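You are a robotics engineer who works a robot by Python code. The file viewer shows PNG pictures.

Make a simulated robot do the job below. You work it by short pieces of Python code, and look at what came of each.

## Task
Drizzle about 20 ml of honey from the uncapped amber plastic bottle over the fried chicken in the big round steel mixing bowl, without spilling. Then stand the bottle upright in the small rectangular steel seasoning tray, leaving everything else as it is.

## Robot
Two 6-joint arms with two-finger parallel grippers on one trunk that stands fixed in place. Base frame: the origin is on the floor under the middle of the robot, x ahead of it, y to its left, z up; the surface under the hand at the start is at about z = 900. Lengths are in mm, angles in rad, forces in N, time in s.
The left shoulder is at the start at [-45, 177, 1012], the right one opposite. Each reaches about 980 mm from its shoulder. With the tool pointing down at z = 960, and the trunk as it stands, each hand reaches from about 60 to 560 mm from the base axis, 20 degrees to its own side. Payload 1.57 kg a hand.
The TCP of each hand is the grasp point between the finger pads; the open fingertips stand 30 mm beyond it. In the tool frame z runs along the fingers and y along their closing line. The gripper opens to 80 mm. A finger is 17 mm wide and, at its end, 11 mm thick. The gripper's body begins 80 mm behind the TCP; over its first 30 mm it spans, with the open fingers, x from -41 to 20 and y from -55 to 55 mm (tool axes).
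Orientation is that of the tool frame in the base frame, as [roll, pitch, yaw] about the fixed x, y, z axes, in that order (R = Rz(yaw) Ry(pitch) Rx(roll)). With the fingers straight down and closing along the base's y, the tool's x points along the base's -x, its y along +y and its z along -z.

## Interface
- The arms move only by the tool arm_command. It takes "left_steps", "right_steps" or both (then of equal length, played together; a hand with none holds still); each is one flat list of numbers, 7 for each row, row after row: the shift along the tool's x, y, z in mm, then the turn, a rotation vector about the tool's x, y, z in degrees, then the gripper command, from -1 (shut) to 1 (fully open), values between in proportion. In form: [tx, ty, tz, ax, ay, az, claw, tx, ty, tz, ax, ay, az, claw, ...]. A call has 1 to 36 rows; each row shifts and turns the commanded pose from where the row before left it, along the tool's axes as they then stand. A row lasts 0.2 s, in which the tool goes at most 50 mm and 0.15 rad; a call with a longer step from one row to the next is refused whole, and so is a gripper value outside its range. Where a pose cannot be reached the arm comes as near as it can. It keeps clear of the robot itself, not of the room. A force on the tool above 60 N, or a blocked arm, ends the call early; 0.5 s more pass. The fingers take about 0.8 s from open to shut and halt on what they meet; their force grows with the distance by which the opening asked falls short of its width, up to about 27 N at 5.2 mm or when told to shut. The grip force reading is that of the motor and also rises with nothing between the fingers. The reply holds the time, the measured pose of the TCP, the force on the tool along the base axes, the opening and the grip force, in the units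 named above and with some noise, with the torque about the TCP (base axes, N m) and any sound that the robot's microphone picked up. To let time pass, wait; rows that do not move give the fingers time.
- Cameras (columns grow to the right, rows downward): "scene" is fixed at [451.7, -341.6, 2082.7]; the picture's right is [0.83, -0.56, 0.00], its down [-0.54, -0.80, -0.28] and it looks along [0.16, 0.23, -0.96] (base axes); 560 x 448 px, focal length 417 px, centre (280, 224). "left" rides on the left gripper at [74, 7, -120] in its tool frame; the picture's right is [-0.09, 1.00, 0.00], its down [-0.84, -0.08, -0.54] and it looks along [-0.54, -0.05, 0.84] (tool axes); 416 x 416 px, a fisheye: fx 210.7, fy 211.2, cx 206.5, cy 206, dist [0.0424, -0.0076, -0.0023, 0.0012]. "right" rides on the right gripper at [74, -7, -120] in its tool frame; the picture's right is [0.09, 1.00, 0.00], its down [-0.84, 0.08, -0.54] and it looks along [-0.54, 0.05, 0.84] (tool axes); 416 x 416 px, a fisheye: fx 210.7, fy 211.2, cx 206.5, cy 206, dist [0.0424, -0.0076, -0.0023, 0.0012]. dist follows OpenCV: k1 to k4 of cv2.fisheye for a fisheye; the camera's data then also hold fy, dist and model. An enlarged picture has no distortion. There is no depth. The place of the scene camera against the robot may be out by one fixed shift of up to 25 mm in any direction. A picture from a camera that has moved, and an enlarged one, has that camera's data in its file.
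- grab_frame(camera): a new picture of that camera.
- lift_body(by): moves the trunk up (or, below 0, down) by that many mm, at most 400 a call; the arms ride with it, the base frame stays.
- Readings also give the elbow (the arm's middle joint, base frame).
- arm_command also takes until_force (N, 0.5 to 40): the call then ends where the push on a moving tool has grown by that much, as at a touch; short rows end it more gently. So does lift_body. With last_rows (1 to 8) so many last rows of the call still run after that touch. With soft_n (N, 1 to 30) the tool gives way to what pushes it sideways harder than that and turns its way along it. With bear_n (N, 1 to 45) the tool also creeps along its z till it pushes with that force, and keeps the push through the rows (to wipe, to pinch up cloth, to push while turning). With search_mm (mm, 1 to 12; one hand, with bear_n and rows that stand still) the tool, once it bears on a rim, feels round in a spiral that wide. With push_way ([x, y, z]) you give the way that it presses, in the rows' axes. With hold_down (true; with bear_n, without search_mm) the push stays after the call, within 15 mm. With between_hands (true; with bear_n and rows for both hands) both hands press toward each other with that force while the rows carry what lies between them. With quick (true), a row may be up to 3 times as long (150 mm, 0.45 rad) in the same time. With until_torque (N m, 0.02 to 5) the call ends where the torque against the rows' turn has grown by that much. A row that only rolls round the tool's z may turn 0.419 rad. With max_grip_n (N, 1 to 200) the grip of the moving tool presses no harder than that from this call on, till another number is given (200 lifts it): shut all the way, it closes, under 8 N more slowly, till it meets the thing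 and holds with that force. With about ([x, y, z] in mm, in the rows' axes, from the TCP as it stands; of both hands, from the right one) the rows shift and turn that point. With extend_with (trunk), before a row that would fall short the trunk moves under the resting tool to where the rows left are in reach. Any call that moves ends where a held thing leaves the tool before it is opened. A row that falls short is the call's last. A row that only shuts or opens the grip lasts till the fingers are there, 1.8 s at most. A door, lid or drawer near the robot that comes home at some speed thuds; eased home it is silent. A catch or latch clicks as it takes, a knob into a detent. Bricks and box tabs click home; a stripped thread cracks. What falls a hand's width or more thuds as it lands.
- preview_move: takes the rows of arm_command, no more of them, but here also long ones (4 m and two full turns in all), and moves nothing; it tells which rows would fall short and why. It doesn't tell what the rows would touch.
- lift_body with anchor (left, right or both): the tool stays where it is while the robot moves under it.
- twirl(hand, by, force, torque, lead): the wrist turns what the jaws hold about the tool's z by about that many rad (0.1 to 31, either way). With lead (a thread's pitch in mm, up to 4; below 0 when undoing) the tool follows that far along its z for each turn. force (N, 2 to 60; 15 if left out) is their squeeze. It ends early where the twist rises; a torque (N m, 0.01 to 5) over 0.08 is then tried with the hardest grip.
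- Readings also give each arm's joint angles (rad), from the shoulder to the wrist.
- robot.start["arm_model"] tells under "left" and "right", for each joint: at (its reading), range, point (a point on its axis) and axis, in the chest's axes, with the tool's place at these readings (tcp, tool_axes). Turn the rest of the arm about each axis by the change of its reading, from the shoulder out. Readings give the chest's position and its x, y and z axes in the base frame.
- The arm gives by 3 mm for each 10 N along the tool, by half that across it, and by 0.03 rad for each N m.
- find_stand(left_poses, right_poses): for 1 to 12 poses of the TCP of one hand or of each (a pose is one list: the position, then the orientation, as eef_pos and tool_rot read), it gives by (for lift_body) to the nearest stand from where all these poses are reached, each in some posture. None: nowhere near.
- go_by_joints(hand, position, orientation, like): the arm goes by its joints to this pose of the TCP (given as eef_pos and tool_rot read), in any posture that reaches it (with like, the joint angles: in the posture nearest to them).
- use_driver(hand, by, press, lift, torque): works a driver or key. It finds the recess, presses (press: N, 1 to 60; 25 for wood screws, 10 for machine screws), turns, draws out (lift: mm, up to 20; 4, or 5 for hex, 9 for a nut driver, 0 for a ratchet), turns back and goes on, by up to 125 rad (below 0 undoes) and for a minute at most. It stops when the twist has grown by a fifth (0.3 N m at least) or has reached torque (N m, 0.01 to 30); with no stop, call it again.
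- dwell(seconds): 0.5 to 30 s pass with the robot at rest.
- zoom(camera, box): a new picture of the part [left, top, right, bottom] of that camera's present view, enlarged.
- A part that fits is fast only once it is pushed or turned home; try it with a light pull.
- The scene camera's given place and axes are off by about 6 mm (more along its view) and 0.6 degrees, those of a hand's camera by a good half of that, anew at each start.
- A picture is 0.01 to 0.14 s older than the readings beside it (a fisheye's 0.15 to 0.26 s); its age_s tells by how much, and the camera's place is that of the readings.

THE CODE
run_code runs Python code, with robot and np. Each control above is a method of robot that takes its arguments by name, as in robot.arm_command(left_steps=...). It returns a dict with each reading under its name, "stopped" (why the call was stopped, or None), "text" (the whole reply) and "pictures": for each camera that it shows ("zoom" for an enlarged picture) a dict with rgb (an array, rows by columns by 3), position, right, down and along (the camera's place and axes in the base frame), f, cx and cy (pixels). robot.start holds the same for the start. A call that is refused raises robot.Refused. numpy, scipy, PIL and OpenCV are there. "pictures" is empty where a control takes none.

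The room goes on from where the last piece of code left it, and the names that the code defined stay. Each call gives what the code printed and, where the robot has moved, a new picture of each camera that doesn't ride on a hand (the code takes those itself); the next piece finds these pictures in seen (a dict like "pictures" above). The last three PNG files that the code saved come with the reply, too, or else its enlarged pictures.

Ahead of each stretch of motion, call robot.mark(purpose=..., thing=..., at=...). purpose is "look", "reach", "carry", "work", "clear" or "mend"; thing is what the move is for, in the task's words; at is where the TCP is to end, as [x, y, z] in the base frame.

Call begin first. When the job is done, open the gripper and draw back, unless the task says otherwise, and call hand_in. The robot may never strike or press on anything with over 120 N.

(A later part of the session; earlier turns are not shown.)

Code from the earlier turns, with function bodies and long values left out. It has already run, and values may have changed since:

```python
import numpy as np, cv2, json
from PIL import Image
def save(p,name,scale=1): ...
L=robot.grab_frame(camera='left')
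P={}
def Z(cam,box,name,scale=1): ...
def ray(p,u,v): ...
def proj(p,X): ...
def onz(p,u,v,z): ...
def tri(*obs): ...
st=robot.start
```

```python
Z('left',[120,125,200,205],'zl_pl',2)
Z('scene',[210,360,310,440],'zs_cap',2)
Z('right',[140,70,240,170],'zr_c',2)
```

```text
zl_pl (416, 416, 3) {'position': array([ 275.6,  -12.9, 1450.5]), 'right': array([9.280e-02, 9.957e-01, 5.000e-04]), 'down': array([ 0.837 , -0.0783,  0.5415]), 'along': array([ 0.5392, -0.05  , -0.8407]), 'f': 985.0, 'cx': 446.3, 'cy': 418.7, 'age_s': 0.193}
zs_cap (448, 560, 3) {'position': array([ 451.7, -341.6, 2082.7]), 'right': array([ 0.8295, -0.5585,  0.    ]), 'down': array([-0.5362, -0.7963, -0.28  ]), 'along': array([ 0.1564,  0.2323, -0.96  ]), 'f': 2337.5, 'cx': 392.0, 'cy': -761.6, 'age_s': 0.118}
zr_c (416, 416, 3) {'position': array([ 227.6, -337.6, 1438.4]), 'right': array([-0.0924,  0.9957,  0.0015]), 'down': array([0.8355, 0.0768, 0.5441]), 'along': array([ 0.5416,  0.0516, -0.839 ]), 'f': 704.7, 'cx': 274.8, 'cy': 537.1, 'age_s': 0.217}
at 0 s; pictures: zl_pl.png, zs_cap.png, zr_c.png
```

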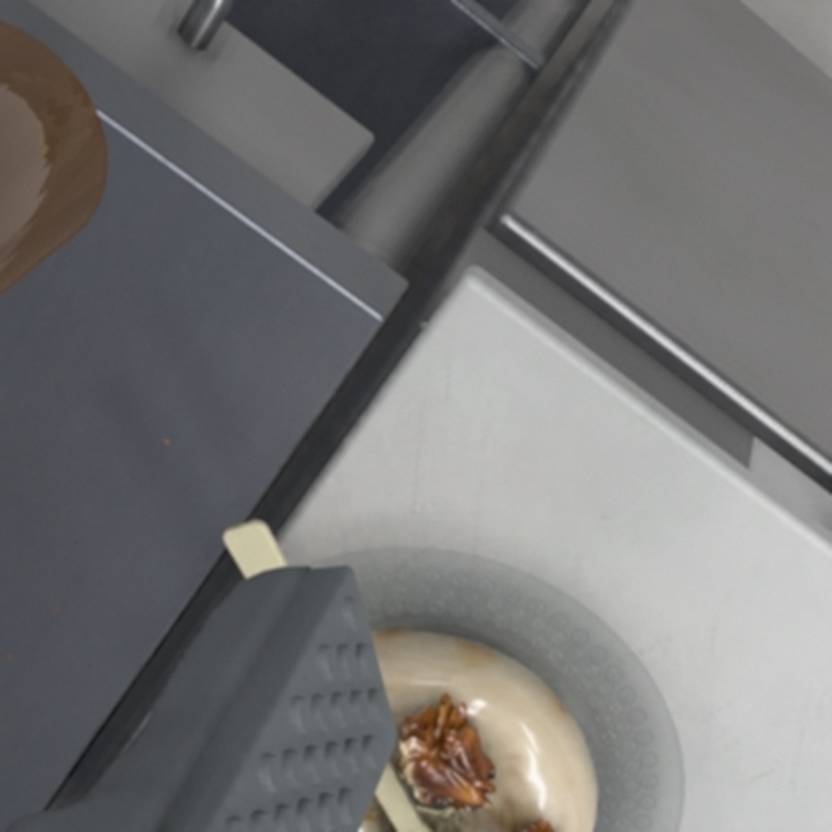

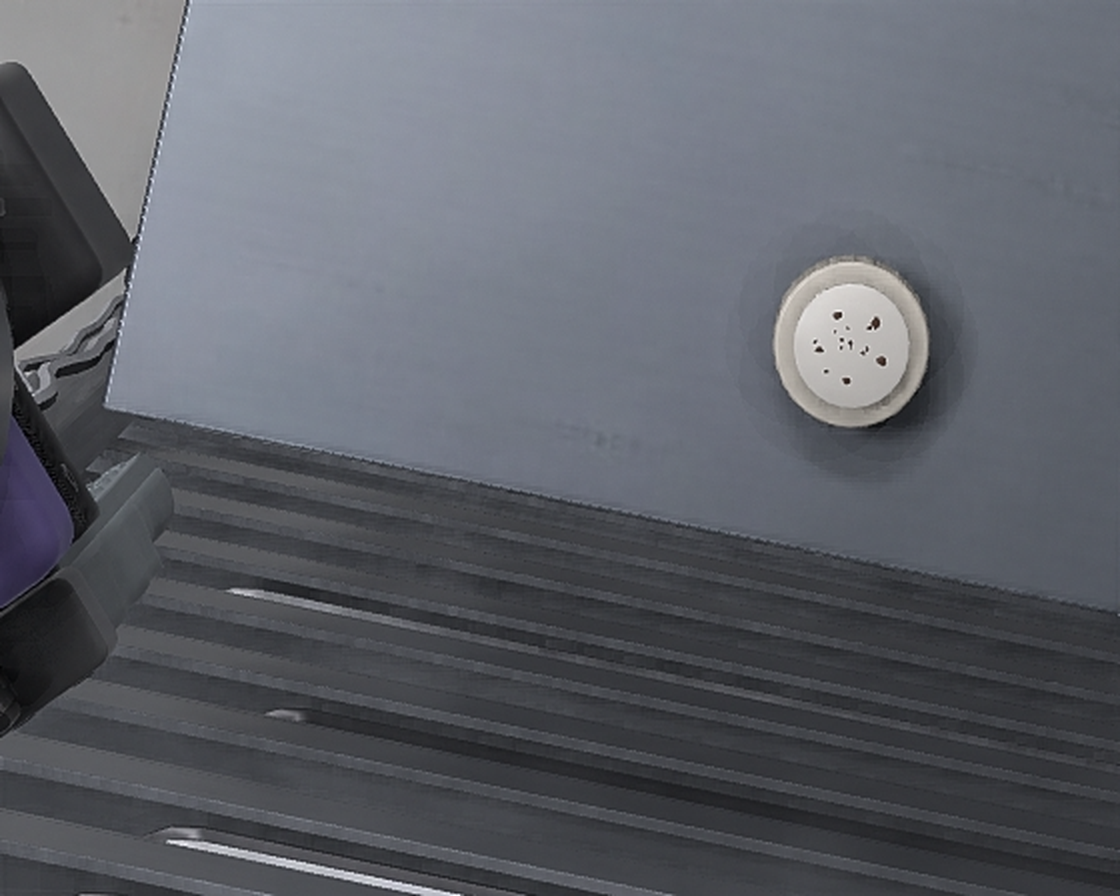

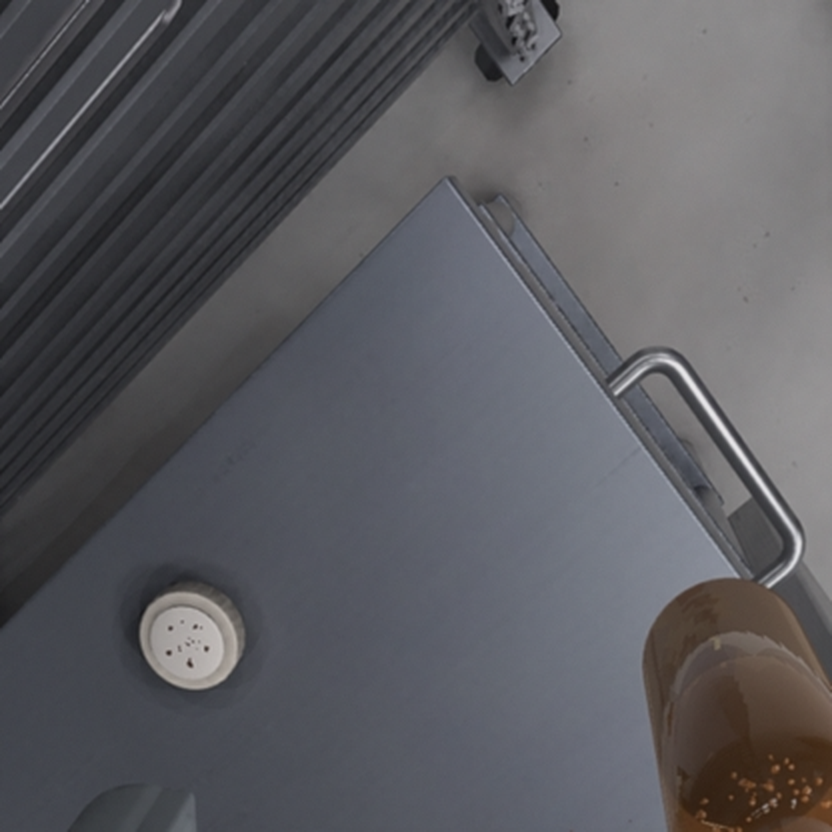

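```python
from scipy.optimize import least_squares
from scipy.spatial.transform import Rotation as Ro
OBS={
'capdot':[('zl_b',90,482),('zr_c',190,664),('zs_cap',875,323)],
'capdot2':[('zl_b',52,449),('zr_c',170,628),('zs_cap',846,381)],
'fork':[('zs_pl',396,604),('zr_pl',409,234),('zl_pl',241,525)],
'tine1':[('zs_pl',770,187),('zr_pl',428,660)],
'tine4':[('zs_pl',813,230),('zr_pl',372,665)],
'board1':[('zs_pl',175,543),('zr_pl',599,32),('zl_pl',470,275)],
'board2':[('zs_pl',845,666),('zr_pl',73,405)],
'speck':[('zs_b',956,414),('zr_b',149,544)],
'speck1':[('zs_b',841,142),('zr_b',329,667),('zl_b',768,604),('zl_pl',167,441)],
'speck2':[('zs_b',940,137),('zr_b',247,683),('zl_pl',147,511)],
'speck3':[('zs_pl',694,782),('zr_pl',81,244),('zl_pl',55,610)],
'ccornerL':[('zs_pl',265,604),('zl_pl',383,320),('zr_pl',492,55)],
'ccornerR':[('zs_cap',106,406),('zr_c',447,177)],
'cfar':[('zl_t',166,448),('zr_t',104,440)],
'knob':[('zs_t',475,264),('zl_t',228,667)],
'lidc':[('zs_pl',890,497),('zr_pl',160,543)],
}
camof=lambda n:{'s':0,'l':1,'r':2}[n[1] if n[0]=='z' else n[0]]
def adj(p,c):
    q=dict(p);Rm=Ro.from_rotvec(c[3:]).as_matrix()
    q['position']=np.array(p['position'])+c[:3]
    for k in('right','down','along'): q[k]=Rm@np.array(p[k])
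    return q
names=list(OBS)
X0=np.array([tri(*OBS[n])[0] for n in names])
def res(x,verbose=False):
    C=x[:18].reshape(3,6);X=x[18:].reshape(-1,3);r=[]
    for n,Xi in zip(names,X):
        for pn,u,v in OBS[n]:
            e=(proj(adj(P[pn],C[camof(pn)]),Xi)[0]-((np.array([u,v])+.5)/2-.5))
            r+=list(e/1.0)
            if verbose: print(n,pn,e.round(1))
    r+=list(C[0,:3]/15)+list(C[0,3:]/0.008)
    for i in(1,2): r+=list(C[i,:3]/2.5)+list(C[i,3:]/0.005)
    zs=[X[names.index(n),2] for n in('speck','speck1','speck2','speck3','ccornerL','ccornerR','cfar')]
    r+=list((np.array(zs)-np.mean(zs))/0.7)
    # left fingertip outer edge
    e=proj(adj(P['zs_lh'],C[0]),np.array(st['left_eef_pos'])+[0,-48,-30])[0]-np.array([705,655])/2
    r+=list(e/6)
    if verbose: print('tip',e)
    return np.array(r)
sol=least_squares(res,np.r_[np.zeros(18),X0.ravel()],loss='soft_l1')
res(sol.x,True)
C=sol.x[:18].reshape(3,6);print(C.round(4))
for n,Xi in zip(names,sol.x[18:].reshape(-1,3)):print(n,Xi.round(1))
```

```text
capdot zl_b [0.1 0.2]
capdot zr_c [-0.2 -0.1]
capdot zs_cap [-0.1 -0.1]
capdot2 zl_b [ 0.  -0.1]
capdot2 zr_c [-0.1  0.1]
capdot2 zs_cap [-0. -0.]
fork zs_pl [-0.2  0.6]
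fork zr_pl [-0. -0.]
fork zl_pl [0.3 0.4]
tine1 zs_pl [-0.3 -0.2]
tine1 zr_pl [-0.5  0.1]
tine4 zs_pl [0.1 0.1]
tine4 zr_pl [ 0.1 -0. ]
board1 zs_pl [0.8 1.5]
board1 zr_pl [0.6 2. ]
board1 zl_pl [ 0.3 -1.1]
board2 zs_pl [-0.3 -0.3]
board2 zr_pl [-0.6 -0. ]
speck zs_b [-0.  -0.3]
speck zr_b [-0.3 -0.2]
speck1 zs_b [0.6 0.1]
speck1 zr_b [ 26.3 -30. ]
speck1 zl_b [-0.2  0.5]
speck1 zl_pl [-0.3  0.5]
speck2 zs_b [ 0.7 -0.2]
speck2 zr_b [40.3 -7.6]
speck2 zl_pl [-0.9  0.7]
speck3 zs_pl [0.4 0.6]
speck3 zr_pl [0.3 0.2]
speck3 zl_pl [ 0.4 -0.3]
ccornerL zs_pl [-0.1 -0.1]
ccornerL zl_pl [ 0.1 -0.5]
ccornerL zr_pl [-0.4  0.4]
ccornerR zs_cap [-0.9  0. ]
ccornerR zr_c [-0.6  0.9]
cfar zl_t [-0.1 -0.9]
cfar zr_t [0. 1.]
knob zs_t [-0.   0.1]
knob zl_t [0.1 0.1]
lidc zs_pl [-0.6 -0.7]
lidc zr_pl [-2.  0.]
tip [ 0.27590337 -3.27766231]
[[-1.03903e+01  3.60640e+00 -7.34650e+00 -1.57000e-02  1.70000e-03
  -6.70000e-03]
 [ 7.66000e-01  2.32520e+00  4.02600e-01  6.20000e-03  1.10000e-03
   4.00000e-04]
 [ 5.87800e-01 -5.30900e-01  1.05800e-01 -2.20000e-03 -8.00000e-04
   1.80000e-03]]
capdot [ 396.2 -456.3  919.8]
capdot2 [ 383.6 -462.8  920.3]
fork [ 471.7 -198.4  967. ]
tine1 [ 635.7 -156.5  965.9]
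tine4 [ 638.7 -175.3  967. ]
board1 [ 427.  -137.6  910.4]
board2 [ 577.2 -285.   912.8]
speck [ 456.6 -308.3  902. ]
speck1 [ 470.  -238.5  901.8]
speck2 [ 491.  -251.2  901.8]
speck3 [ 519.5 -287.9  902. ]
ccornerL [ 440.  -166.9  902. ]
ccornerR [ 236.6 -371.4  901.8]
cfar [ 763.3 -894.6  901.9]
knob [ 604.8 -442.8 1221.2]
lidc [ 615.1 -251.8  938.4]
at 0 s; pictures: none, as the robot has not moved
```

```python
OBS['speck1']=[o for o in OBS['speck1'] if o[0]!='zr_b'];OBS['speck2']=[o for o in OBS['speck2'] if o[0]!='zr_b']
sol=least_squares(res,sol.x,loss='soft_l1');C=sol.x[:18].reshape(3,6);print(C.round(4))
for n,Xi in zip(names,sol.x[18:].reshape(-1,3)):print(n,Xi.round(1))
A=lambda n:adj(P[n],C[camof(n)])
def pz(n,u,v,z,s=2): return onz(A(n),(u+.5)/s-.5,(v+.5)/s-.5,z)
def fitcirc(obs,x0):
    def r(x):
        return np.array([np.hypot(*(pz(n,u,v,x[2])[:2]-x[:2]))-x[3] for n,u,v in obs])
    s=least_squares(r,x0);return s.x.round(1),r(s.x).round(1)
bowl=[('zs_bowl',*p) for p in[(196,430),(550,108),(913,430),(560,754),(317,183),(842,232),(775,690),(232,572)]]+[('zl_bowl',*p) for p in[(96,500),(133,392),(420,268),(240,317),(600,298),(122,582)]]
print('bowl',fitcirc(bowl,[750,60,1050,110]))
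mouth=[('zs_b',*p) for p in[(431,395),(567,395),(499,323),(499,466)]]+[('zr_b',*p) for p in[(391,625),(553,610),(470,549),(475,690)]]
print('mouth',fitcirc(mouth,[380,-250,1100,15]))
base=[('zs_b',*p) for p in[(708,415),(690,345),(685,487),(640,532)]]+[('zr_b',*p) for p in[(380,182),(300,207),(440,203),(255,275)]]+[('zl_b',*p) for p in[(615,279),(722,385),(680,304)]]
print('base',fitcirc(base,[380,-250,905,30]))
```

```text
[[-8.8318e+00  2.4844e+00 -8.9802e+00 -1.4000e-02  3.4000e-03 -6.1000e-03]
 [ 8.1040e-01  2.5766e+00  4.7810e-01  5.5000e-03  1.4000e-03  8.0000e-04]
 [ 1.3460e-01 -2.6180e-01  2.2370e-01 -1.5000e-03 -2.6000e-03  1.8000e-03]]
capdot [ 396.  -455.1  921.8]
capdot2 [ 383.4 -461.6  922.3]
fork [ 471.2 -198.   968.6]
tine1 [ 634.5 -156.4  968.6]
tine4 [ 637.5 -175.1  969.7]
board1 [ 426.6 -137.4  912.1]
board2 [ 576.2 -284.3  915.8]
speck [ 456.2 -307.6  904.1]
speck1 [ 469.1 -237.6  903.8]
speck2 [ 490.  -250.2  903.7]
speck3 [ 518.9 -287.1  904.1]
ccornerL [ 439.5 -166.6  904. ]
ccornerR [ 236.8 -370.6  903.8]
cfar [ 762.5 -892.5  903.8]
knob [ 604.5 -442.  1221.8]
lidc [ 614.  -251.3  941.2]
bowl (array([ 814.1,   88.4, 1030.5,  127.7]), array([ 0. , -0.9, -0.6, -0.4,  0.3,  1.7, -0.2,  0.9, -0.8,  1.9,  0.2,
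       -0.7, -1. , -0.5]))
mouth (array([ 379.9, -258.3, 1104.8,   14.2]), array([-0.2, -0.8,  0.1, -0.4,  0.9,  0.2,  0.1,  0.1]))
base (array([ 380.3, -257.3,  909.1,   30.8]), array([ 0.2,  0.7, -0.5, -0.3, -0.2,  0.2, -0.3,  0.1,  0.4, -0.8,  0.6]))
at 0 s; pictures: none, as the robot has not moved
```

```python
def overlay(n,curves,name,s=2,p=None):
    p=A(n) if p is None else p
    im=np.array(Image.fromarray(np.array(p['rgb'],dtype=np.uint8)).resize((p['rgb'].shape[1]*s,p['rgb'].shape[0]*s),Image.LANCZOS)).copy()
    for c,col in curves:
        uv=(proj(p,c)+.5)*s-.5
        for q in uv:
            if np.all(np.isfinite(q)) and abs(q).max()<5000: cv2.circle(im,(int(round(q[0])),int(round(q[1]))),1,col,-1)
    Image.fromarray(im).save(name)
def circ(c,r,n=60):
    t=np.linspace(0,2*np.pi,n,endpoint=False);return np.c_[c[0]+r*np.cos(t),c[1]+r*np.sin(t),np.full(n,c[2])]
liq=[('zl_b',*p) for p in[(409,405),(430,475),(520,541),(617,465),(600,405),(540,357)]]+[('zr_b',*p) for p in[(400,547),(310,505),(420,292),(340,322),(520,480)]]
print('liq',fitcirc(liq,[380,-250,1000,30]))
Z('left',[70,135,115,180],'zl_b2',2)
bx,by=380.1,-257.7
cur=[(circ([bx,by,z],r),c) for z,r,c in[(905,31,(255,0,0)),(1060,31,(0,255,0)),(1105,14.3,(0,255,255)),(1088,16,(255,255,0))]]
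overlay('zl_b2',cur,'o1.png');overlay('zs_b',cur,'o2.png')
```

```text
liq (array([ 379.6, -256.9, 1002.1,   29.6]), array([ 0.7, -0.3, -0.2, -0.6,  1. , -0.1,  0.6,  0.2, -0.1, -0.6, -0.6]))
zl_b2 (416, 416, 3) {'position': array([ 275.6,  -12.9, 1450.5]), 'right': array([9.280e-02, 9.957e-01, 5.000e-04]), 'down': array([ 0.837 , -0.0783,  0.5415]), 'along': array([ 0.5392, -0.05  , -0.8407]), 'f': 1343.0, 'cx': 1036.6, 'cy': 565.0, 'age_s': 0.193}
at 0 s; pictures: zl_b2.png, o1.png, o2.png
```

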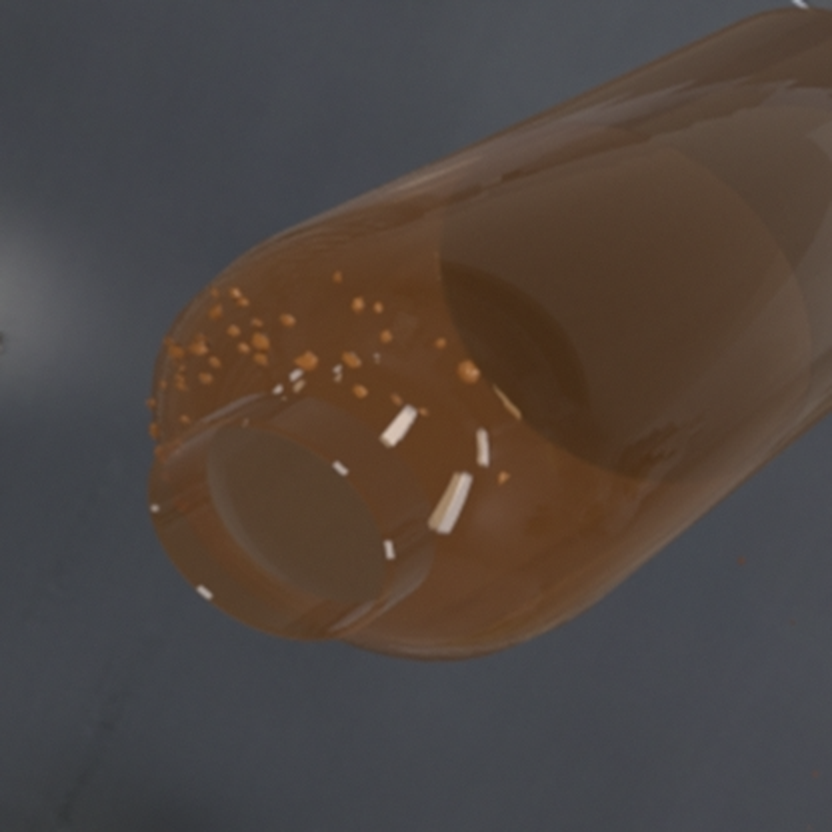

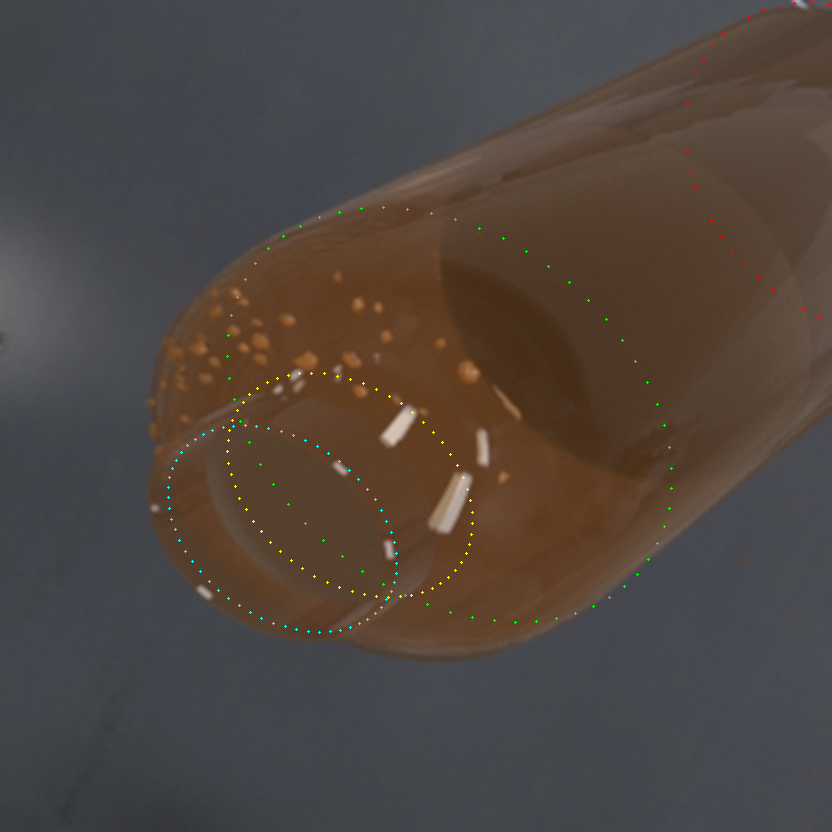

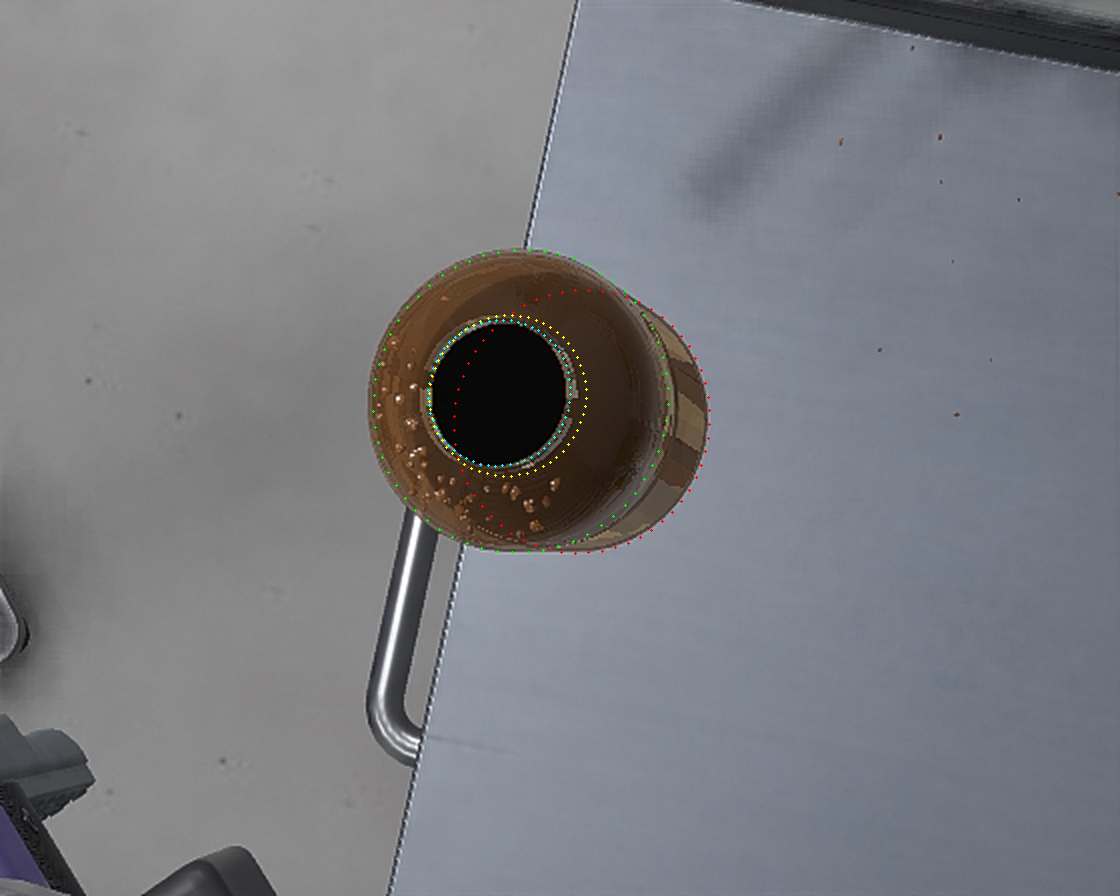

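```python
# tray rim: rounded rectangle fit from scene + left pictures
tr=[('zs_t',*p) for p in[(290,102),(245,128),(220,290),(195,460),(232,512),(460,558),(705,604),(752,570),(768,400),(783,235),(745,185),(400,119),(660,169)]]+[('zl_t',*p) for p in[(470,128),(440,140),(395,240),(347,340),(365,366),(600,190),(700,250),(720,283),(600,452),(580,461)]]+[('zr_t',*p) for p in[(640,232),(700,285),(768,352),(766,385),(700,427)]]
def sd(x,Q):
    c,s=np.cos(x[3]),np.sin(x[3]);d=Q[:2]-x[:2];q=np.abs([c*d[0]+s*d[1],-s*d[0]+c*d[1]])-x[4:6]+x[6]
    return np.linalg.norm(np.maximum(q,0))+min(max(q),0)-x[6]
f=lambda x:np.array([sd(x,pz(n,u,v,x[2])) for n,u,v in tr])
s=least_squares(f,[620,-500,940,-0.78,125,95,20]);TR=s.x;print('tray',TR.round(2),f(TR).round(1))
for nm,u,v,z in[('floorA',232,470,905),('floorB',700,555,905),('floorC',730,235,905),('floorD',265,150,905),('millbase',335,268,905),('millbaseL',268,268,905),('millball',452,265,1185),('millballB',452,350,1185),('green',863,470,903)]:
    print(nm,pz('zs_t',u,v,z).round(1))
def tri2(*obs):
    Am=np.zeros((3,3));b=np.zeros(3);rs=[]
    for n,u,v in obs:
        o,d=ray(A(n),(u+.5)/2-.5,(v+.5)/2-.5);M=np.eye(3)-np.outer(d,d);Am+=M;b+=M@o;rs.append((o,M))
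    X=np.linalg.solve(Am,b);return X.round(1),[round(float(np.linalg.norm(M@(X-o))),1) for o,M in rs]
print('can top',tri2(('zs_t',587,243),('zl_t',405,556)))
print('ball',tri2(('zs_t',452,265),('zl_t',298,587)))
print('green',tri2(('s0',1020,768),('zl_t',226,672)))
print('chick',tri2(('zs_bowl',515,385),('zl_bowl',480,380)),tri2(('zs_bowl',428,455),('zl_bowl',485,305)),tri2(('zs_bowl',650,522),('zl_bowl',318,388)))
for u,v in[(530,540),(355,520),(705,530),(515,385),(560,700)]: print(pz('zs_bowl',u,v,940).round())
Z('left',[0,20,150,170],'zl_rack',2)
Z('right',[20,0,220,200],'zr_rack',2)
```

```text
tray [ 6.4508e+02 -5.1142e+02  9.2407e+02 -7.9000e-01  1.2972e+02  9.4280e+01
  2.7280e+01] [-1.2  0.3 -1.4 -0.6  1.2  0.4 -0.6  0.1 -1.1  0.   1.7  0.   0.7 -0.1
 -0.5 -1.1  0.8  0.3  3.2  0.1 -1.  -2.9  0.8 -1.1  0.4 -0.6  2.2  0.1]
floorA [ 513.9 -489.8  905. ]
floorB [ 671.  -641.9  905. ]
floorC [ 773.9 -538.5  905. ]
floorD [ 613.4 -380.9  905. ]
millbase [ 608.3 -444.   905. ]
millbaseL [ 581.9 -426.   905. ]
millball [ 604.4 -442.  1185. ]
millballB [ 586.4 -465.4 1185. ]
green [ 758.1 -656.6  903. ]
can top (array([ 664.5, -473.4, 1118.6]), [0.9, 0.9])
ball (array([ 604.2, -442.5, 1183.7]), [0.6, 0.6])
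green (array([ 815.3, -712.1, 1080.4]), [3.4, 3.4])
chick (array([838. , 140.8, 950.7]), [1.3, 1.3]) (array([796.5, 140.5, 943.2]), [0.7, 0.7]) (array([851.8,  69. , 937. ]), [2.1, 2.1])
[809.  90. 940.]
[759. 134. 940.]
[867.  55. 940.]
[842. 147. 940.]
[781.  29. 940.]
zl_rack (416, 416, 3) {'position': array([ 275.6,  -12.9, 1450.5]), 'right': array([9.280e-02, 9.957e-01, 5.000e-04]), 'down': array([ 0.837 , -0.0783,  0.5415]), 'along': array([ 0.5392, -0.05  , -0.8407]), 'f': 211.3, 'cx': 452.9, 'cy': 452.9, 'age_s': 0.193}
zr_rack (416, 416, 3) {'position': array([ 227.6, -337.6, 1438.4]), 'right': array([-0.0924,  0.9957,  0.0015]), 'down': array([0.8355, 0.0768, 0.5441]), 'along': array([ 0.5416,  0.0516, -0.839 ]), 'f': 186.1, 'cx': 398.8, 'cy': 398.8, 'age_s': 0.217}
at 0 s; pictures: zl_rack.png, zr_rack.png
```

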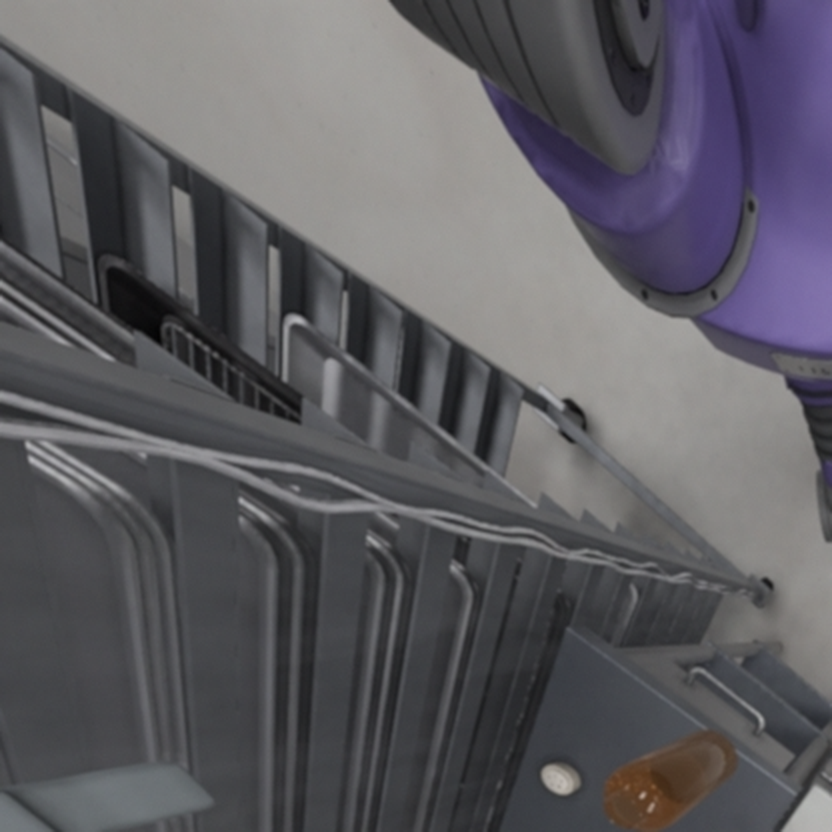

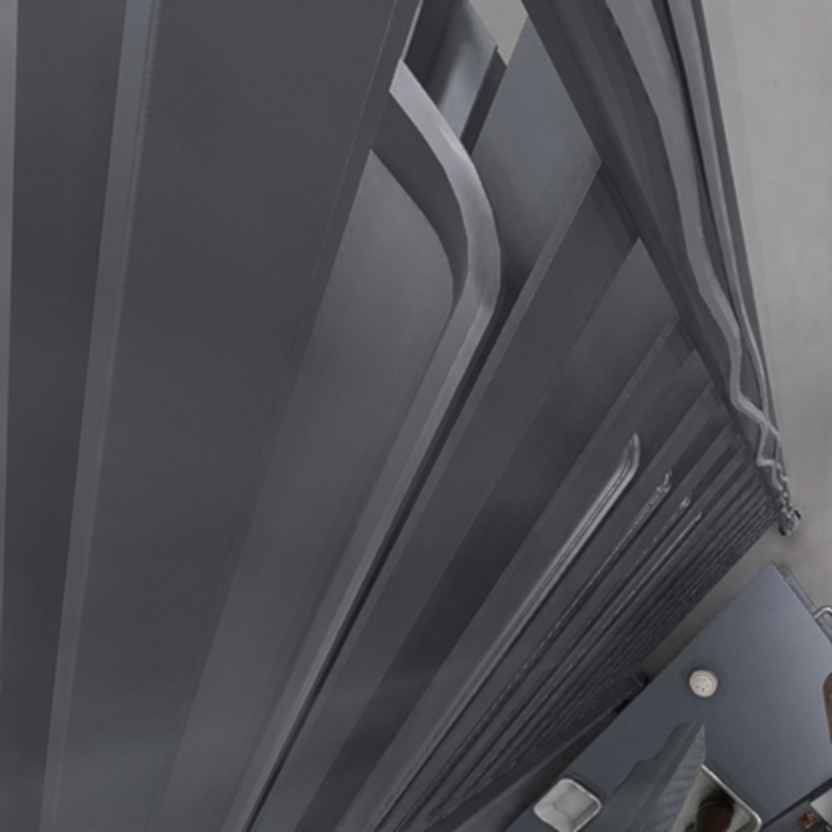

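```python
print('foot',tri2(('zr_rack',790,521),('zl_rack',761,592)))
for n,pts in[('zl_rack',[(0,325),(300,425),(560,515),(0,435),(300,487),(560,550)]),('zr_rack',[(523,0),(640,236),(730,412),(708,0),(760,330),(780,440)])]:
    for u,v in pts:
        o,d=ray(A(n),u/2,v/2);print(n,(u,v),'az',np.degrees(np.arctan2(d[1],d[0])).round(1),'el',np.degrees(np.arcsin(d[2])).round(1),o.round())
print(pz('zs_cap',125,425,903),pz('zs_cap',230,592,1100),pz('zs_cap',165,842,1400))
def Rt(yaw,pitch,roll=0):
    # tool z: heading yaw, pitched down by pitch; camera below at roll 0
    y,p=np.radians([yaw,pitch]);z=np.array([np.cos(y)*np.cos(p),np.sin(y)*np.cos(p),-np.sin(p)]);yy=np.array([-np.sin(y),np.cos(y),0]);x=np.cross(yy,z)
    return np.c_[x,yy,z]@Ro.from_euler('z',roll,degrees=True).as_matrix()
rpy=lambda R:Ro.from_matrix(R).as_euler('xyz')
CH=np.array(st['chest position']);CA=np.array(st['chest axes']).T
def fk(h,q,ch=None,ca=None):
    ch=CH if ch is None else ch;ca=CA if ca is None else ca
    m=st['arm_model'][h];q0=np.array(m['at']);pt=np.array(m['point']);ax=np.array(m['axis'])
    T=np.array(m['tcp']);Rr=np.array(m['tool_axes']).T
    for j in(6,5,4):
        G=Ro.from_rotvec(ax[j]/np.linalg.norm(ax[j])*(q[j]-q0[j])).as_matrix();T=G@(T-pt[j])+pt[j];Rr=G@Rr
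    rad=pt[5]-pt[4];rad/=np.linalg.norm(rad);up=np.array([0,0,1.])
    el=pt[1]+343.2*(np.sin(q[1])*rad+np.cos(q[1])*up)
    w4=el+316.8*(np.sin(q[3])*rad+np.cos(q[3])*up)
    d=w4-pt[4];T=T+d;W=pt[5]+d
    G=Ro.from_rotvec(ax[0]*(q[0]-q0[0])).as_matrix()
    o=[ca@(G@(v-pt[0])+pt[0])+ch for v in(T,el,w4,W)]
    return o[0],ca@G@Rr,o[1:]
for h in('left','right'): print(fk(h,st[h+'_joint angles']))
```

```text
foot (array([ 147. , -370. ,   82.6]), [1.2, 1.2])
zl_rack (0, 325) az -111.4 el -35.7 [ 276.  -10. 1451.]
zl_rack (300, 425) az -111.6 el -44.6 [ 276.  -10. 1451.]
zl_rack (560, 515) az -111.7 el -57.9 [ 276.  -10. 1451.]
zl_rack (0, 435) az -105.8 el -33.8 [ 276.  -10. 1451.]
zl_rack (300, 487) az -106.9 el -43.6 [ 276.  -10. 1451.]
zl_rack (560, 550) az -107.0 el -57.5 [ 276.  -10. 1451.]
zr_rack (523, 0) az -144.0 el -54.1 [ 228. -338. 1439.]
zr_rack (640, 236) az -144.0 el -63.4 [ 228. -338. 1439.]
zr_rack (730, 412) az -145.1 el -75.2 [ 228. -338. 1439.]
zr_rack (708, 0) az -163.7 el -57.6 [ 228. -338. 1439.]
zr_rack (760, 330) az -163.3 el -71.3 [ 228. -338. 1439.]
zr_rack (780, 440) az -164.2 el -79.1 [ 228. -338. 1439.]
[ 238.385142   -376.76707966  903.        ] [ 273.54779297 -407.06110679 1100.        ] [ 302.44435746 -406.82578177 1400.        ]
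(array([ 349.48069675,  -18.90166297, 1329.2939432 ]), array([[-9.99985333e-01,  2.42691599e-04,  9.44210923e-04],
       [ 2.29835683e-04,  9.99999990e-01,  2.79146231e-04],
       [-9.44122876e-04,  2.91029166e-04, -9.99985267e-01]]), [array([  67.72605834,  133.36982424, 1332.76510143]), array([ 264.31675887,   32.70430871, 1559.87402639]), array([ 349.32980077,  -18.94110608, 1549.27759875])])
(array([ 298.60442447, -330.57335635, 1317.24276218]), array([[-9.99985738e-01,  9.13665858e-05, -2.71638715e-04],
       [ 1.03661413e-04,  9.99999976e-01,  4.33257072e-04],
       [ 2.71680456e-04,  3.34032972e-04, -9.99985619e-01]]), [array([ -11.97588628, -170.96791525, 1353.30433112]), array([ 211.96819384, -281.81497237, 1548.03986768]), array([ 298.62176611, -330.66869748, 1537.23886213])])
at 0 s; pictures: none, as the robot has not moved
```

```python
def ik(h,T,R,q0):
    m=st['arm_model'][h];rg=np.array(m['range']);idx=[0,1,3,4,5,6]
    def r(x):
        q=np.zeros(7);q[idx]=x;t,Rr,_=fk(h,q)
        return np.r_[t-T,200*Ro.from_matrix(Rr@R.T).as_rotvec()]
    s=least_squares(r,np.clip(np.array(q0)[idx],rg[idx,0]+1e-3,rg[idx,1]-1e-3),bounds=(rg[idx,0],rg[idx,1]))
    q=np.zeros(7);q[idx]=s.x;return q,np.linalg.norm(s.fun)
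uv2=lambda u,v:np.array([(u+v)/2**.5,(v-u)/2**.5])
xy2=lambda p:np.array([(p[0]-p[1])/2**.5,(p[0]+p[1])/2**.5])
def cur(r,h='right'): return np.array(r[h+'_eef_pos'],float),Ro.from_euler('xyz',r[h+'_tool_rot']).as_matrix()
def rows(p0,poses,grips):
    T,R=p0;out=[]
    if np.isscalar(grips):grips=[grips]*len(poses)
    for (t,r),g in zip(poses,grips):
        out+=list(R.T@(t-T))+list(np.degrees(Ro.from_matrix(R.T@r).as_rotvec()))+[g];T,R=t,r
    return [float(x) for x in out]
def Rb(head,tilt):  # bottle frame: x heading, y left, z up the bottle; tilt to the left
    return Ro.from_euler('z',head,degrees=True).as_matrix()@Ro.from_euler('x',-tilt,degrees=True).as_matrix()
B=np.array([380.1,-257.7,903.])
for p in(25,30,35):
  for hd in(-20,-35,-45,-55):
    for back in(0,75):
        R_=Rt(hd,p);T=B+[0,0,112]-back*R_[:,2]
        q,e=ik('right',T,R_,[0,-.2,0,2,-.5,.7,.5]);_,_,pts=fk('right',q)
        pv=robot.preview_move(right_steps=rows(cur(st),[(T+[0,0,150],R_),(T,R_)],1))
        print(p,hd,back,q.round(2),round(e,1),pts[2].round(),pv['text'][:200].replace('\n',' | '))
```

```text
25 -20 0 [ 0.06 -0.37  0.    2.23 -0.68  0.42  0.77] 0.0 [ 193. -190. 1108.] every row is in reach
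25 -20 75 [-0.06 -0.8   0.    1.86 -0.86  0.5   0.97] 0.0 [ 129. -166. 1140.] every row is in reach
25 -35 0 [-0.13 -0.28  0.    2.26 -1.08  0.77  1.28] 0.0 [ 217. -143. 1108.] every row is in reach
25 -35 75 [-0.36 -0.56  0.    2.02 -1.17  0.98  1.41] 0.0 [ 161. -104. 1140.] every row is in reach
25 -45 0 [-0.22 -0.19  0.    2.28 -1.16  1.01  1.43] 0.0 [ 239. -117. 1108.] every row is in reach
25 -45 75 [-0.46 -0.38  0.    2.11 -1.2   1.23  1.53] 0.0 [ 191.  -69. 1140.] every row is in reach
25 -55 0 [-0.27 -0.09  0.    2.29 -1.18  1.21  1.54] 0.0 [ 266.  -94. 1108.] every row is in reach
25 -55 75 [-0.49 -0.22  0.    2.15 -1.2   1.42  1.62] 0.0 [ 227.  -39. 1140.] every row is in reach
30 -20 0 [ 0.07 -0.4   0.    2.15 -0.53  0.48  0.63] 0.0 [ 201. -193. 1125.] every row is in reach
30 -20 75 [-0.03 -0.79  0.    1.79 -0.69  0.54  0.81] 0.0 [ 140. -170. 1162.] every row is in reach
30 -35 0 [-0.11 -0.31  0.    2.18 -0.95  0.78  1.18] 0.0 [ 224. -148. 1125.] every row is in reach
30 -35 75 [-0.32 -0.59  0.    1.92 -1.05  0.96  1.33] 0.0 [ 171. -111. 1162.] every row is in reach
30 -45 0 [-0.19 -0.23  0.    2.2  -1.05  1.    1.36] 0.0 [ 245. -123. 1125.] every row is in reach
30 -45 75 [-0.42 -0.43  0.    2.   -1.1   1.2   1.48] 0.0 [ 199.  -77. 1162.] every row is in reach
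30 -55 0 [-0.24 -0.13  0.    2.21 -1.08  1.19  1.49] 0.0 [ 271. -102. 1125.] every row is in reach
30 -55 75 [-0.46 -0.27  0.    2.05 -1.11  1.39  1.59] 0.0 [ 234.  -48. 1162.] every row is in reach
35 -20 0 [ 0.08 -0.41  0.    2.08 -0.42  0.54  0.52] 0.0 [ 211. -196. 1141.] every row is in reach
35 -20 75 [-0.01 -0.76  0.    1.74 -0.54  0.59  0.67] 0.0 [ 153. -175. 1184.] every row is in reach
35 -35 0 [-0.08 -0.33  0.    2.11 -0.83  0.8   1.08] 0.0 [ 232. -154. 1141.] every row is in reach
35 -35 75 [-0.27 -0.6   0.    1.84 -0.93  0.95  1.24] 0.0 [ 182. -119. 1184.] every row is in reach
35 -45 0 [-0.16 -0.25  0.    2.13 -0.94  1.    1.29] 0.0 [ 253. -130. 1141.] every row is in reach
35 -45 75 [-0.37 -0.45  0.    1.91 -1.    1.17  1.42] 0.0 [ 209.  -87. 1184.] every row is in reach
35 -55 0 [-0.21 -0.17  0.    2.14 -0.98  1.18  1.44] 0.0 [ 277. -110. 1141.] every row is in reach
35 -55 75 [-0.42 -0.31  0.    1.96 -1.02  1.35  1.55] 0.0 [ 241.  -60. 1184.] every row is in reach
at 0 s; pictures: scene
```

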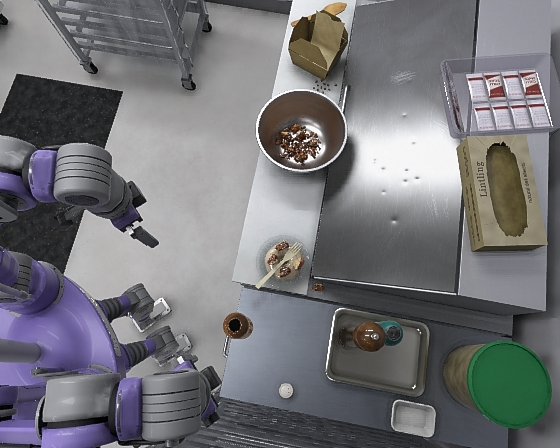

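```python
from scipy.interpolate import CubicSpline, PchipInterpolator
PIT=28.;HG=112.
Rg=Rt(0,PIT);Tg=np.array([0,0,HG])
def tool_from_tcp(T,head,tilt): return np.array(T,float),Rb(head,tilt)@Rg
def spline(W,n,wts=None,ease=True):
    W=np.array(W,float);w=np.ones(W.shape[1]) if wts is None else np.array(wts)
    d=np.r_[0,np.cumsum(np.linalg.norm(np.diff(W,axis=0)*w,axis=1))];d/=d[-1]
    f=PchipInterpolator(d,W);t=np.arange(1,n+1)/n
    if ease:
        tt=np.linspace(0,1,1001);v=np.minimum(1,np.minimum(tt,1-tt)/0.3);v=np.sin(v*np.pi/2);c=np.cumsum(v);c=(c-c[0])/(c[-1]-c[0]);t=np.interp(t,tt,c)
    return f(t)
def check(poses,q,every=1):
    for i,(T,R_) in enumerate(poses):
        q,e=ik('right',T,R_,q);_,_,(el,w4,W)=fk('right',q)
        if i%every==0 or i==len(poses)-1:
            S=np.array([-45.5,-176]);d=(W[:2]-S)/np.linalg.norm(W[:2]-S);pp=np.array([163,-375])-S
            print(i,T.round(),q.round(2),round(e,1),'el',el.round(),'W',W.round(),'post',round(-(d[0]*pp[1]-d[1]*pp[0])))
    return q
HD=-25
R1=Rt(HD,PIT);TG=B+[0,0,HG];PRE=TG-72*R1[:,2]
T0,R0=cur(st)
Wp=spline([[*T0,0,90],[303,-258,1190,-15,52],[*PRE,HD,PIT]],14,[1,1,1,3,3])
app=[(w[:3],Rt(w[3],w[4])) for w in Wp]
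q=check(app,st['right_joint angles'],2)
LIPB=np.array([0,14.3,203.])
def pour_pose(lip,head,tilt):
    Rr=Rb(head,tilt);return np.array(lip)+Rr@(Tg-LIPB),Rr@Rg
chain=[(TG,R1),tool_from_tcp(TG+[0,0,130],HD,0),tool_from_tcp([560,-160,1170],-5,10),tool_from_tcp([740,-50,1165],8,45)]+[pour_pose([812,85,1115],10,t) for t in(70,80,88)]
q=check(chain,q)
pl=[tool_from_tcp([700,-80,1170],5,20),tool_from_tcp([480,-280,1120],-20,0),tool_from_tcp([*uv2(640,-5),1080],-30,0),tool_from_tcp([*uv2(760,10),1070],-27,0),tool_from_tcp([*uv2(880,60),1060],-25,0),tool_from_tcp([*uv2(880,60),1017],-25,0)]
q=check(pl,q)
print(robot.preview_move(right_steps=rows(cur(st),app+chain+pl,1))['text'])
```

```text
0 [ 299. -329. 1314.] [ 0.51 -0.05  0.    0.81  0.07  1.44 -0.51] 0.0 el [ -19. -167. 1354.] W [ 294. -329. 1534.] post 96
2 [ 299. -308. 1288.] [ 0.49 -0.23  0.    0.92  0.14  1.29 -0.44] 0.0 el [ -73. -139. 1352.] W [ 258. -305. 1504.] post 101
4 [ 301. -282. 1247.] [ 0.42 -0.46  0.    1.05  0.17  1.06 -0.3 ] 0.0 el [-146. -113. 1334.] W [ 213. -267. 1448.] post 118
6 [ 303. -261. 1200.] [ 0.3  -0.66  0.    1.18  0.08  0.83 -0.07] 0.0 el [-210. -115. 1307.] W [ 178. -230. 1379.] post 144
8 [ 307. -247. 1149.] [ 0.12 -0.79  0.    1.35 -0.22  0.66  0.32] 0.0 el [-256. -146. 1281.] W [ 156. -197. 1301.] post 177
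10 [ 315. -236. 1094.] [-0.05 -0.82  0.    1.59 -0.66  0.63  0.81] 0.0 el [-266. -190. 1275.] W [ 147. -167. 1218.] post 209
12 [ 322. -231. 1054.] [-0.15 -0.74  0.    1.83 -0.91  0.66  1.08] 0.0 el [-242. -210. 1291.] W [ 146. -151. 1160.] post 225
13 [ 322. -231. 1049.] [-0.16 -0.72  0.    1.87 -0.94  0.67  1.11] 0.0 el [-237. -211. 1295.] W [ 146. -149. 1152.] post 226
0 [ 380. -258. 1015.] [-0.   -0.37  0.    2.19 -0.8   0.55  0.93] 0.0 el [-129. -176. 1345.] W [ 204. -176. 1118.] post 199
1 [ 380. -258. 1145.] [-0.   -0.62  0.    1.62 -0.8   0.55  0.93] 0.0 el [-207. -176. 1314.] W [ 204. -176. 1248.] post 199
2 [ 560. -160. 1170.] [-0.13 -0.1   0.    1.67 -0.67  0.47  0.55] 0.0 el [ -36. -180. 1355.] W [ 368. -125. 1272.] post 223
3 [ 740.  -50. 1165.] [-0.3   0.48  0.    1.59 -1.15  0.55  0.39] 0.0 el [ 143. -129. 1294.] W [ 537.   -5. 1238.] post 250
4 [ 828.   -4. 1097.] [-0.35  0.9   0.    1.6  -1.5   0.63  0.29] 0.0 el [ 232.  -84. 1191.] W [ 620.   58. 1133.] post 257
5 [ 828.   -6. 1113.] [-0.35  0.91  0.    1.61 -1.63  0.66  0.24] 0.0 el [ 232.  -83. 1191.] W [ 619.   61. 1131.] post 257
6 [ 828.   -5. 1126.] [-0.35  0.91  0.    1.61 -1.73  0.68  0.2 ] 0.0 el [ 232.  -82. 1190.] W [ 619.   63. 1130.] post 258
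0 [ 700.  -80. 1170.] [-0.22  0.32  0.    1.58 -0.72  0.45  0.39] 0.0 el [ 100. -152. 1322.] W [ 503.  -62. 1267.] post 237
1 [ 480. -280. 1120.] [ 0.12 -0.27  0.    1.82 -0.49  0.42  0.58] 0.0 el [ -94. -165. 1351.] W [ 297. -214. 1223.] post 175
2 [ 449. -456. 1080.] [ 0.54 -0.1   0.    2.    0.12  0.38 -0.06] 0.0 el [ -33. -158. 1354.] W [ 281. -359. 1183.] post 72
3 [ 544. -530. 1070.] [ 0.59  0.24  0.    1.96  0.36  0.4  -0.32] 0.0 el [  64. -222. 1334.] W [ 371. -442. 1173.] post 56
4 [ 665. -580. 1060.] [ 0.56  0.6   0.    1.78  0.36  0.4  -0.33] 0.0 el [ 153. -279. 1272.] W [ 489. -498. 1163.] post 63
5 [ 665. -580. 1017.] [ 0.56  0.65  0.    1.89  0.35  0.4  -0.32] 0.0 el [ 163. -286. 1261.] W [ 489. -498. 1120.] post 63
right hand would fall short: row 18, 19, 20, 21, 22, 23 (row 18: the arm would meet the other arm; short by 166.0 mm and 0.506 rad; another posture of the arm reaches the last pose; with extend_with the robot looks for a place from which the rows are in reach)
at 0 s; pictures: scene
```

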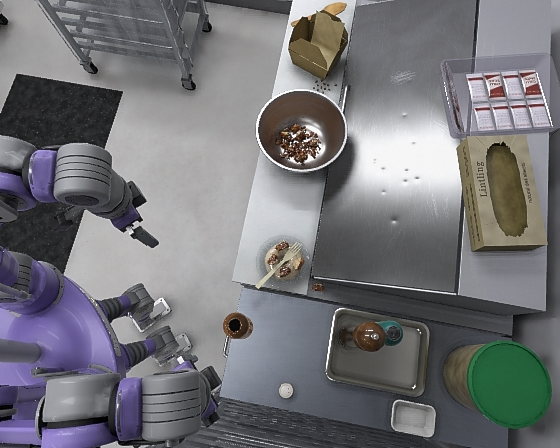

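```python
print('wheels',pz('s0',377,170,30).round(),pz('s0',181,137,30).round(),'box',pz('s0',645,158,915).round(),pz('s0',660,135,1000).round())
TL0,RL0=cur(st,'left');TL=np.array([655,255,1255.])
Wl=spline([[*TL0,0,90],[*TL,-46,62]],13)
lp=[(w[:3],Rt(w[3],w[4])) for w in Wl]
q,e=ik('left',*lp[-1],st['left_joint angles']);print(q.round(2),e,[a.round() for a in fk('left',q)[2]])
HD=-40
R1=Rt(HD,PIT);PRE=TG-72*R1[:,2]
Wp=spline([[*T0,0,90],[315,-250,1195,-22,56],[*PRE,HD,PIT]],15,[1,1,1,3,3])
app=[(w[:3],Rt(w[3],w[4])) for w in Wp]
q=check(app,st['right_joint angles'],2)
chain=[(TG,R1),tool_from_tcp(TG+[30,20,110],HD+5,0),tool_from_tcp([560,-160,1160],-10,10),tool_from_tcp([740,-50,1160],8,45)]+[pour_pose([812,85,1115],10,t) for t in(70,80,88)]
allr=[(T0,R0)]+app+chain
alll=[lp[-1]]*len(allr)
print(robot.preview_move(left_steps=rows(cur(st,'left'),alll,1),right_steps=rows(cur(st),allr,1))['text'])
rl=np.array(rows(cur(st,'left'),lp,1)).reshape(-1,7);print(np.linalg.norm(rl[:,:3],axis=1).max(),np.linalg.norm(rl[:,3:6],axis=1).max())
rl=np.array(rows(cur(st),app,1)).reshape(-1,7);print(np.linalg.norm(rl[:,:3],axis=1).max(),np.linalg.norm(rl[:,3:6],axis=1).max())
print(L.keys())
```

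```text
wheels [ 802. 1079.   30.] [ 398. 1481.   30.] box [1011.  244.  915.] [1011.  221. 1000.]
[ 0.27  0.75  0.    0.75  0.53  1.12 -1.2 ] 33.63133479631334 [array([ 210.,  239., 1232.]), array([ 446.,  297., 1436.]), array([ 541.,  323., 1424.])]
0 [ 299. -329. 1315.] [ 0.51 -0.05  0.    0.81  0.07  1.45 -0.5 ] 0.0 el [ -17. -168. 1354.] W [ 295. -329. 1535.] post 96
2 [ 303. -308. 1291.] [ 0.47 -0.19  0.    0.9   0.11  1.32 -0.39] 0.0 el [ -62. -146. 1353.] W [ 270. -305. 1509.] post 106
4 [ 308. -279. 1253.] [ 0.37 -0.39  0.    1.03  0.1   1.12 -0.17] 0.0 el [-128. -128. 1341.] W [ 236. -263. 1460.] post 129
6 [ 313. -256. 1210.] [ 0.2  -0.56  0.    1.16 -0.06  0.92  0.17] 0.0 el [-187. -139. 1322.] W [ 208. -218. 1400.] post 162
8 [ 319. -240. 1164.] [-0.   -0.67  0.    1.33 -0.41  0.83  0.65] 0.0 el [-224. -177. 1305.] W [ 190. -175. 1330.] post 200
10 [ 324. -226. 1113.] [-0.21 -0.69  0.    1.57 -0.8   0.9   1.11] 0.0 el [-223. -222. 1302.] W [ 181. -134. 1252.] post 234
12 [ 329. -219. 1067.] [-0.35 -0.57  0.    1.87 -1.05  1.03  1.37] 0.0 el [-184. -239. 1319.] W [ 181. -103. 1181.] post 254
14 [ 331. -217. 1049.] [-0.38 -0.49  0.    2.01 -1.12  1.09  1.44] 0.0 el [-156. -236. 1331.] W [ 183.  -92. 1152.] post 259
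left hand would fall short: row 1, 2, 3, 4, 5, 6, 7, 8, 9, 10, 11, 12, 13, 14, 15, 16, 17, 18, 19, 20, 21, 22, 23 (row 1: the arm can't take that pose from this posture; short by 136.0 mm and 0.314 rad; no clear posture reaches the last pose from here; it does with the tool turned by [0.314, -0.332, 0.244] rad about the base axes; with extend_with the robot looks for a place from which the rows are in reach)
41.075021882851445 5.297055026496008
26.58869062209658 6.715563143692546
dict_keys(['stopped', 'text', 'taken', 'pictures'])
at 0 s; pictures: scene
```

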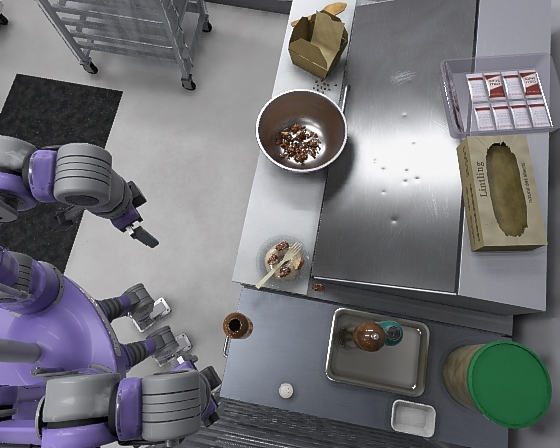

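```python
for TL,hl,plh in[([630,265,1200],-43,55),([610,265,1200],-41,54),([600,250,1195],-38,52)]:
    TL=np.array(TL,float)
    Wl=spline([[*TL0,0,90],[*TL,hl,plh]],13)
    lp=[(w[:3],Rt(w[3],w[4])) for w in Wl]
    q,e=ik('left',*lp[-1],st['left_joint angles']);print(q.round(2),e,[a.round() for a in fk('left',q)[2]])
    print(robot.preview_move(left_steps=rows(cur(st,'left'),[lp[-1]]*len(allr),1),right_steps=rows(cur(st),allr,1))['text'])
```

```text
[ 0.31  0.55  0.    1.09  0.61  1.19 -1.21] 3.954901774158722e-13 [array([ 160.,  233., 1281.]), array([ 443.,  320., 1392.]), array([ 538.,  351., 1380.])]
every row is in reach
[ 0.33  0.43  0.    1.18  0.62  1.17 -1.2 ] 2.1687514821416329e-13 [array([ 128.,  224., 1304.]), array([ 418.,  318., 1390.]), array([ 512.,  350., 1378.])]
every row is in reach
[ 0.31  0.34  0.    1.26  0.64  1.12 -1.15] 1.4002022181732583e-13 [array([ 101.,  212., 1320.]), array([ 399.,  303., 1380.]), array([ 493.,  333., 1368.])]
every row is in reach
at 0 s; pictures: scene
```

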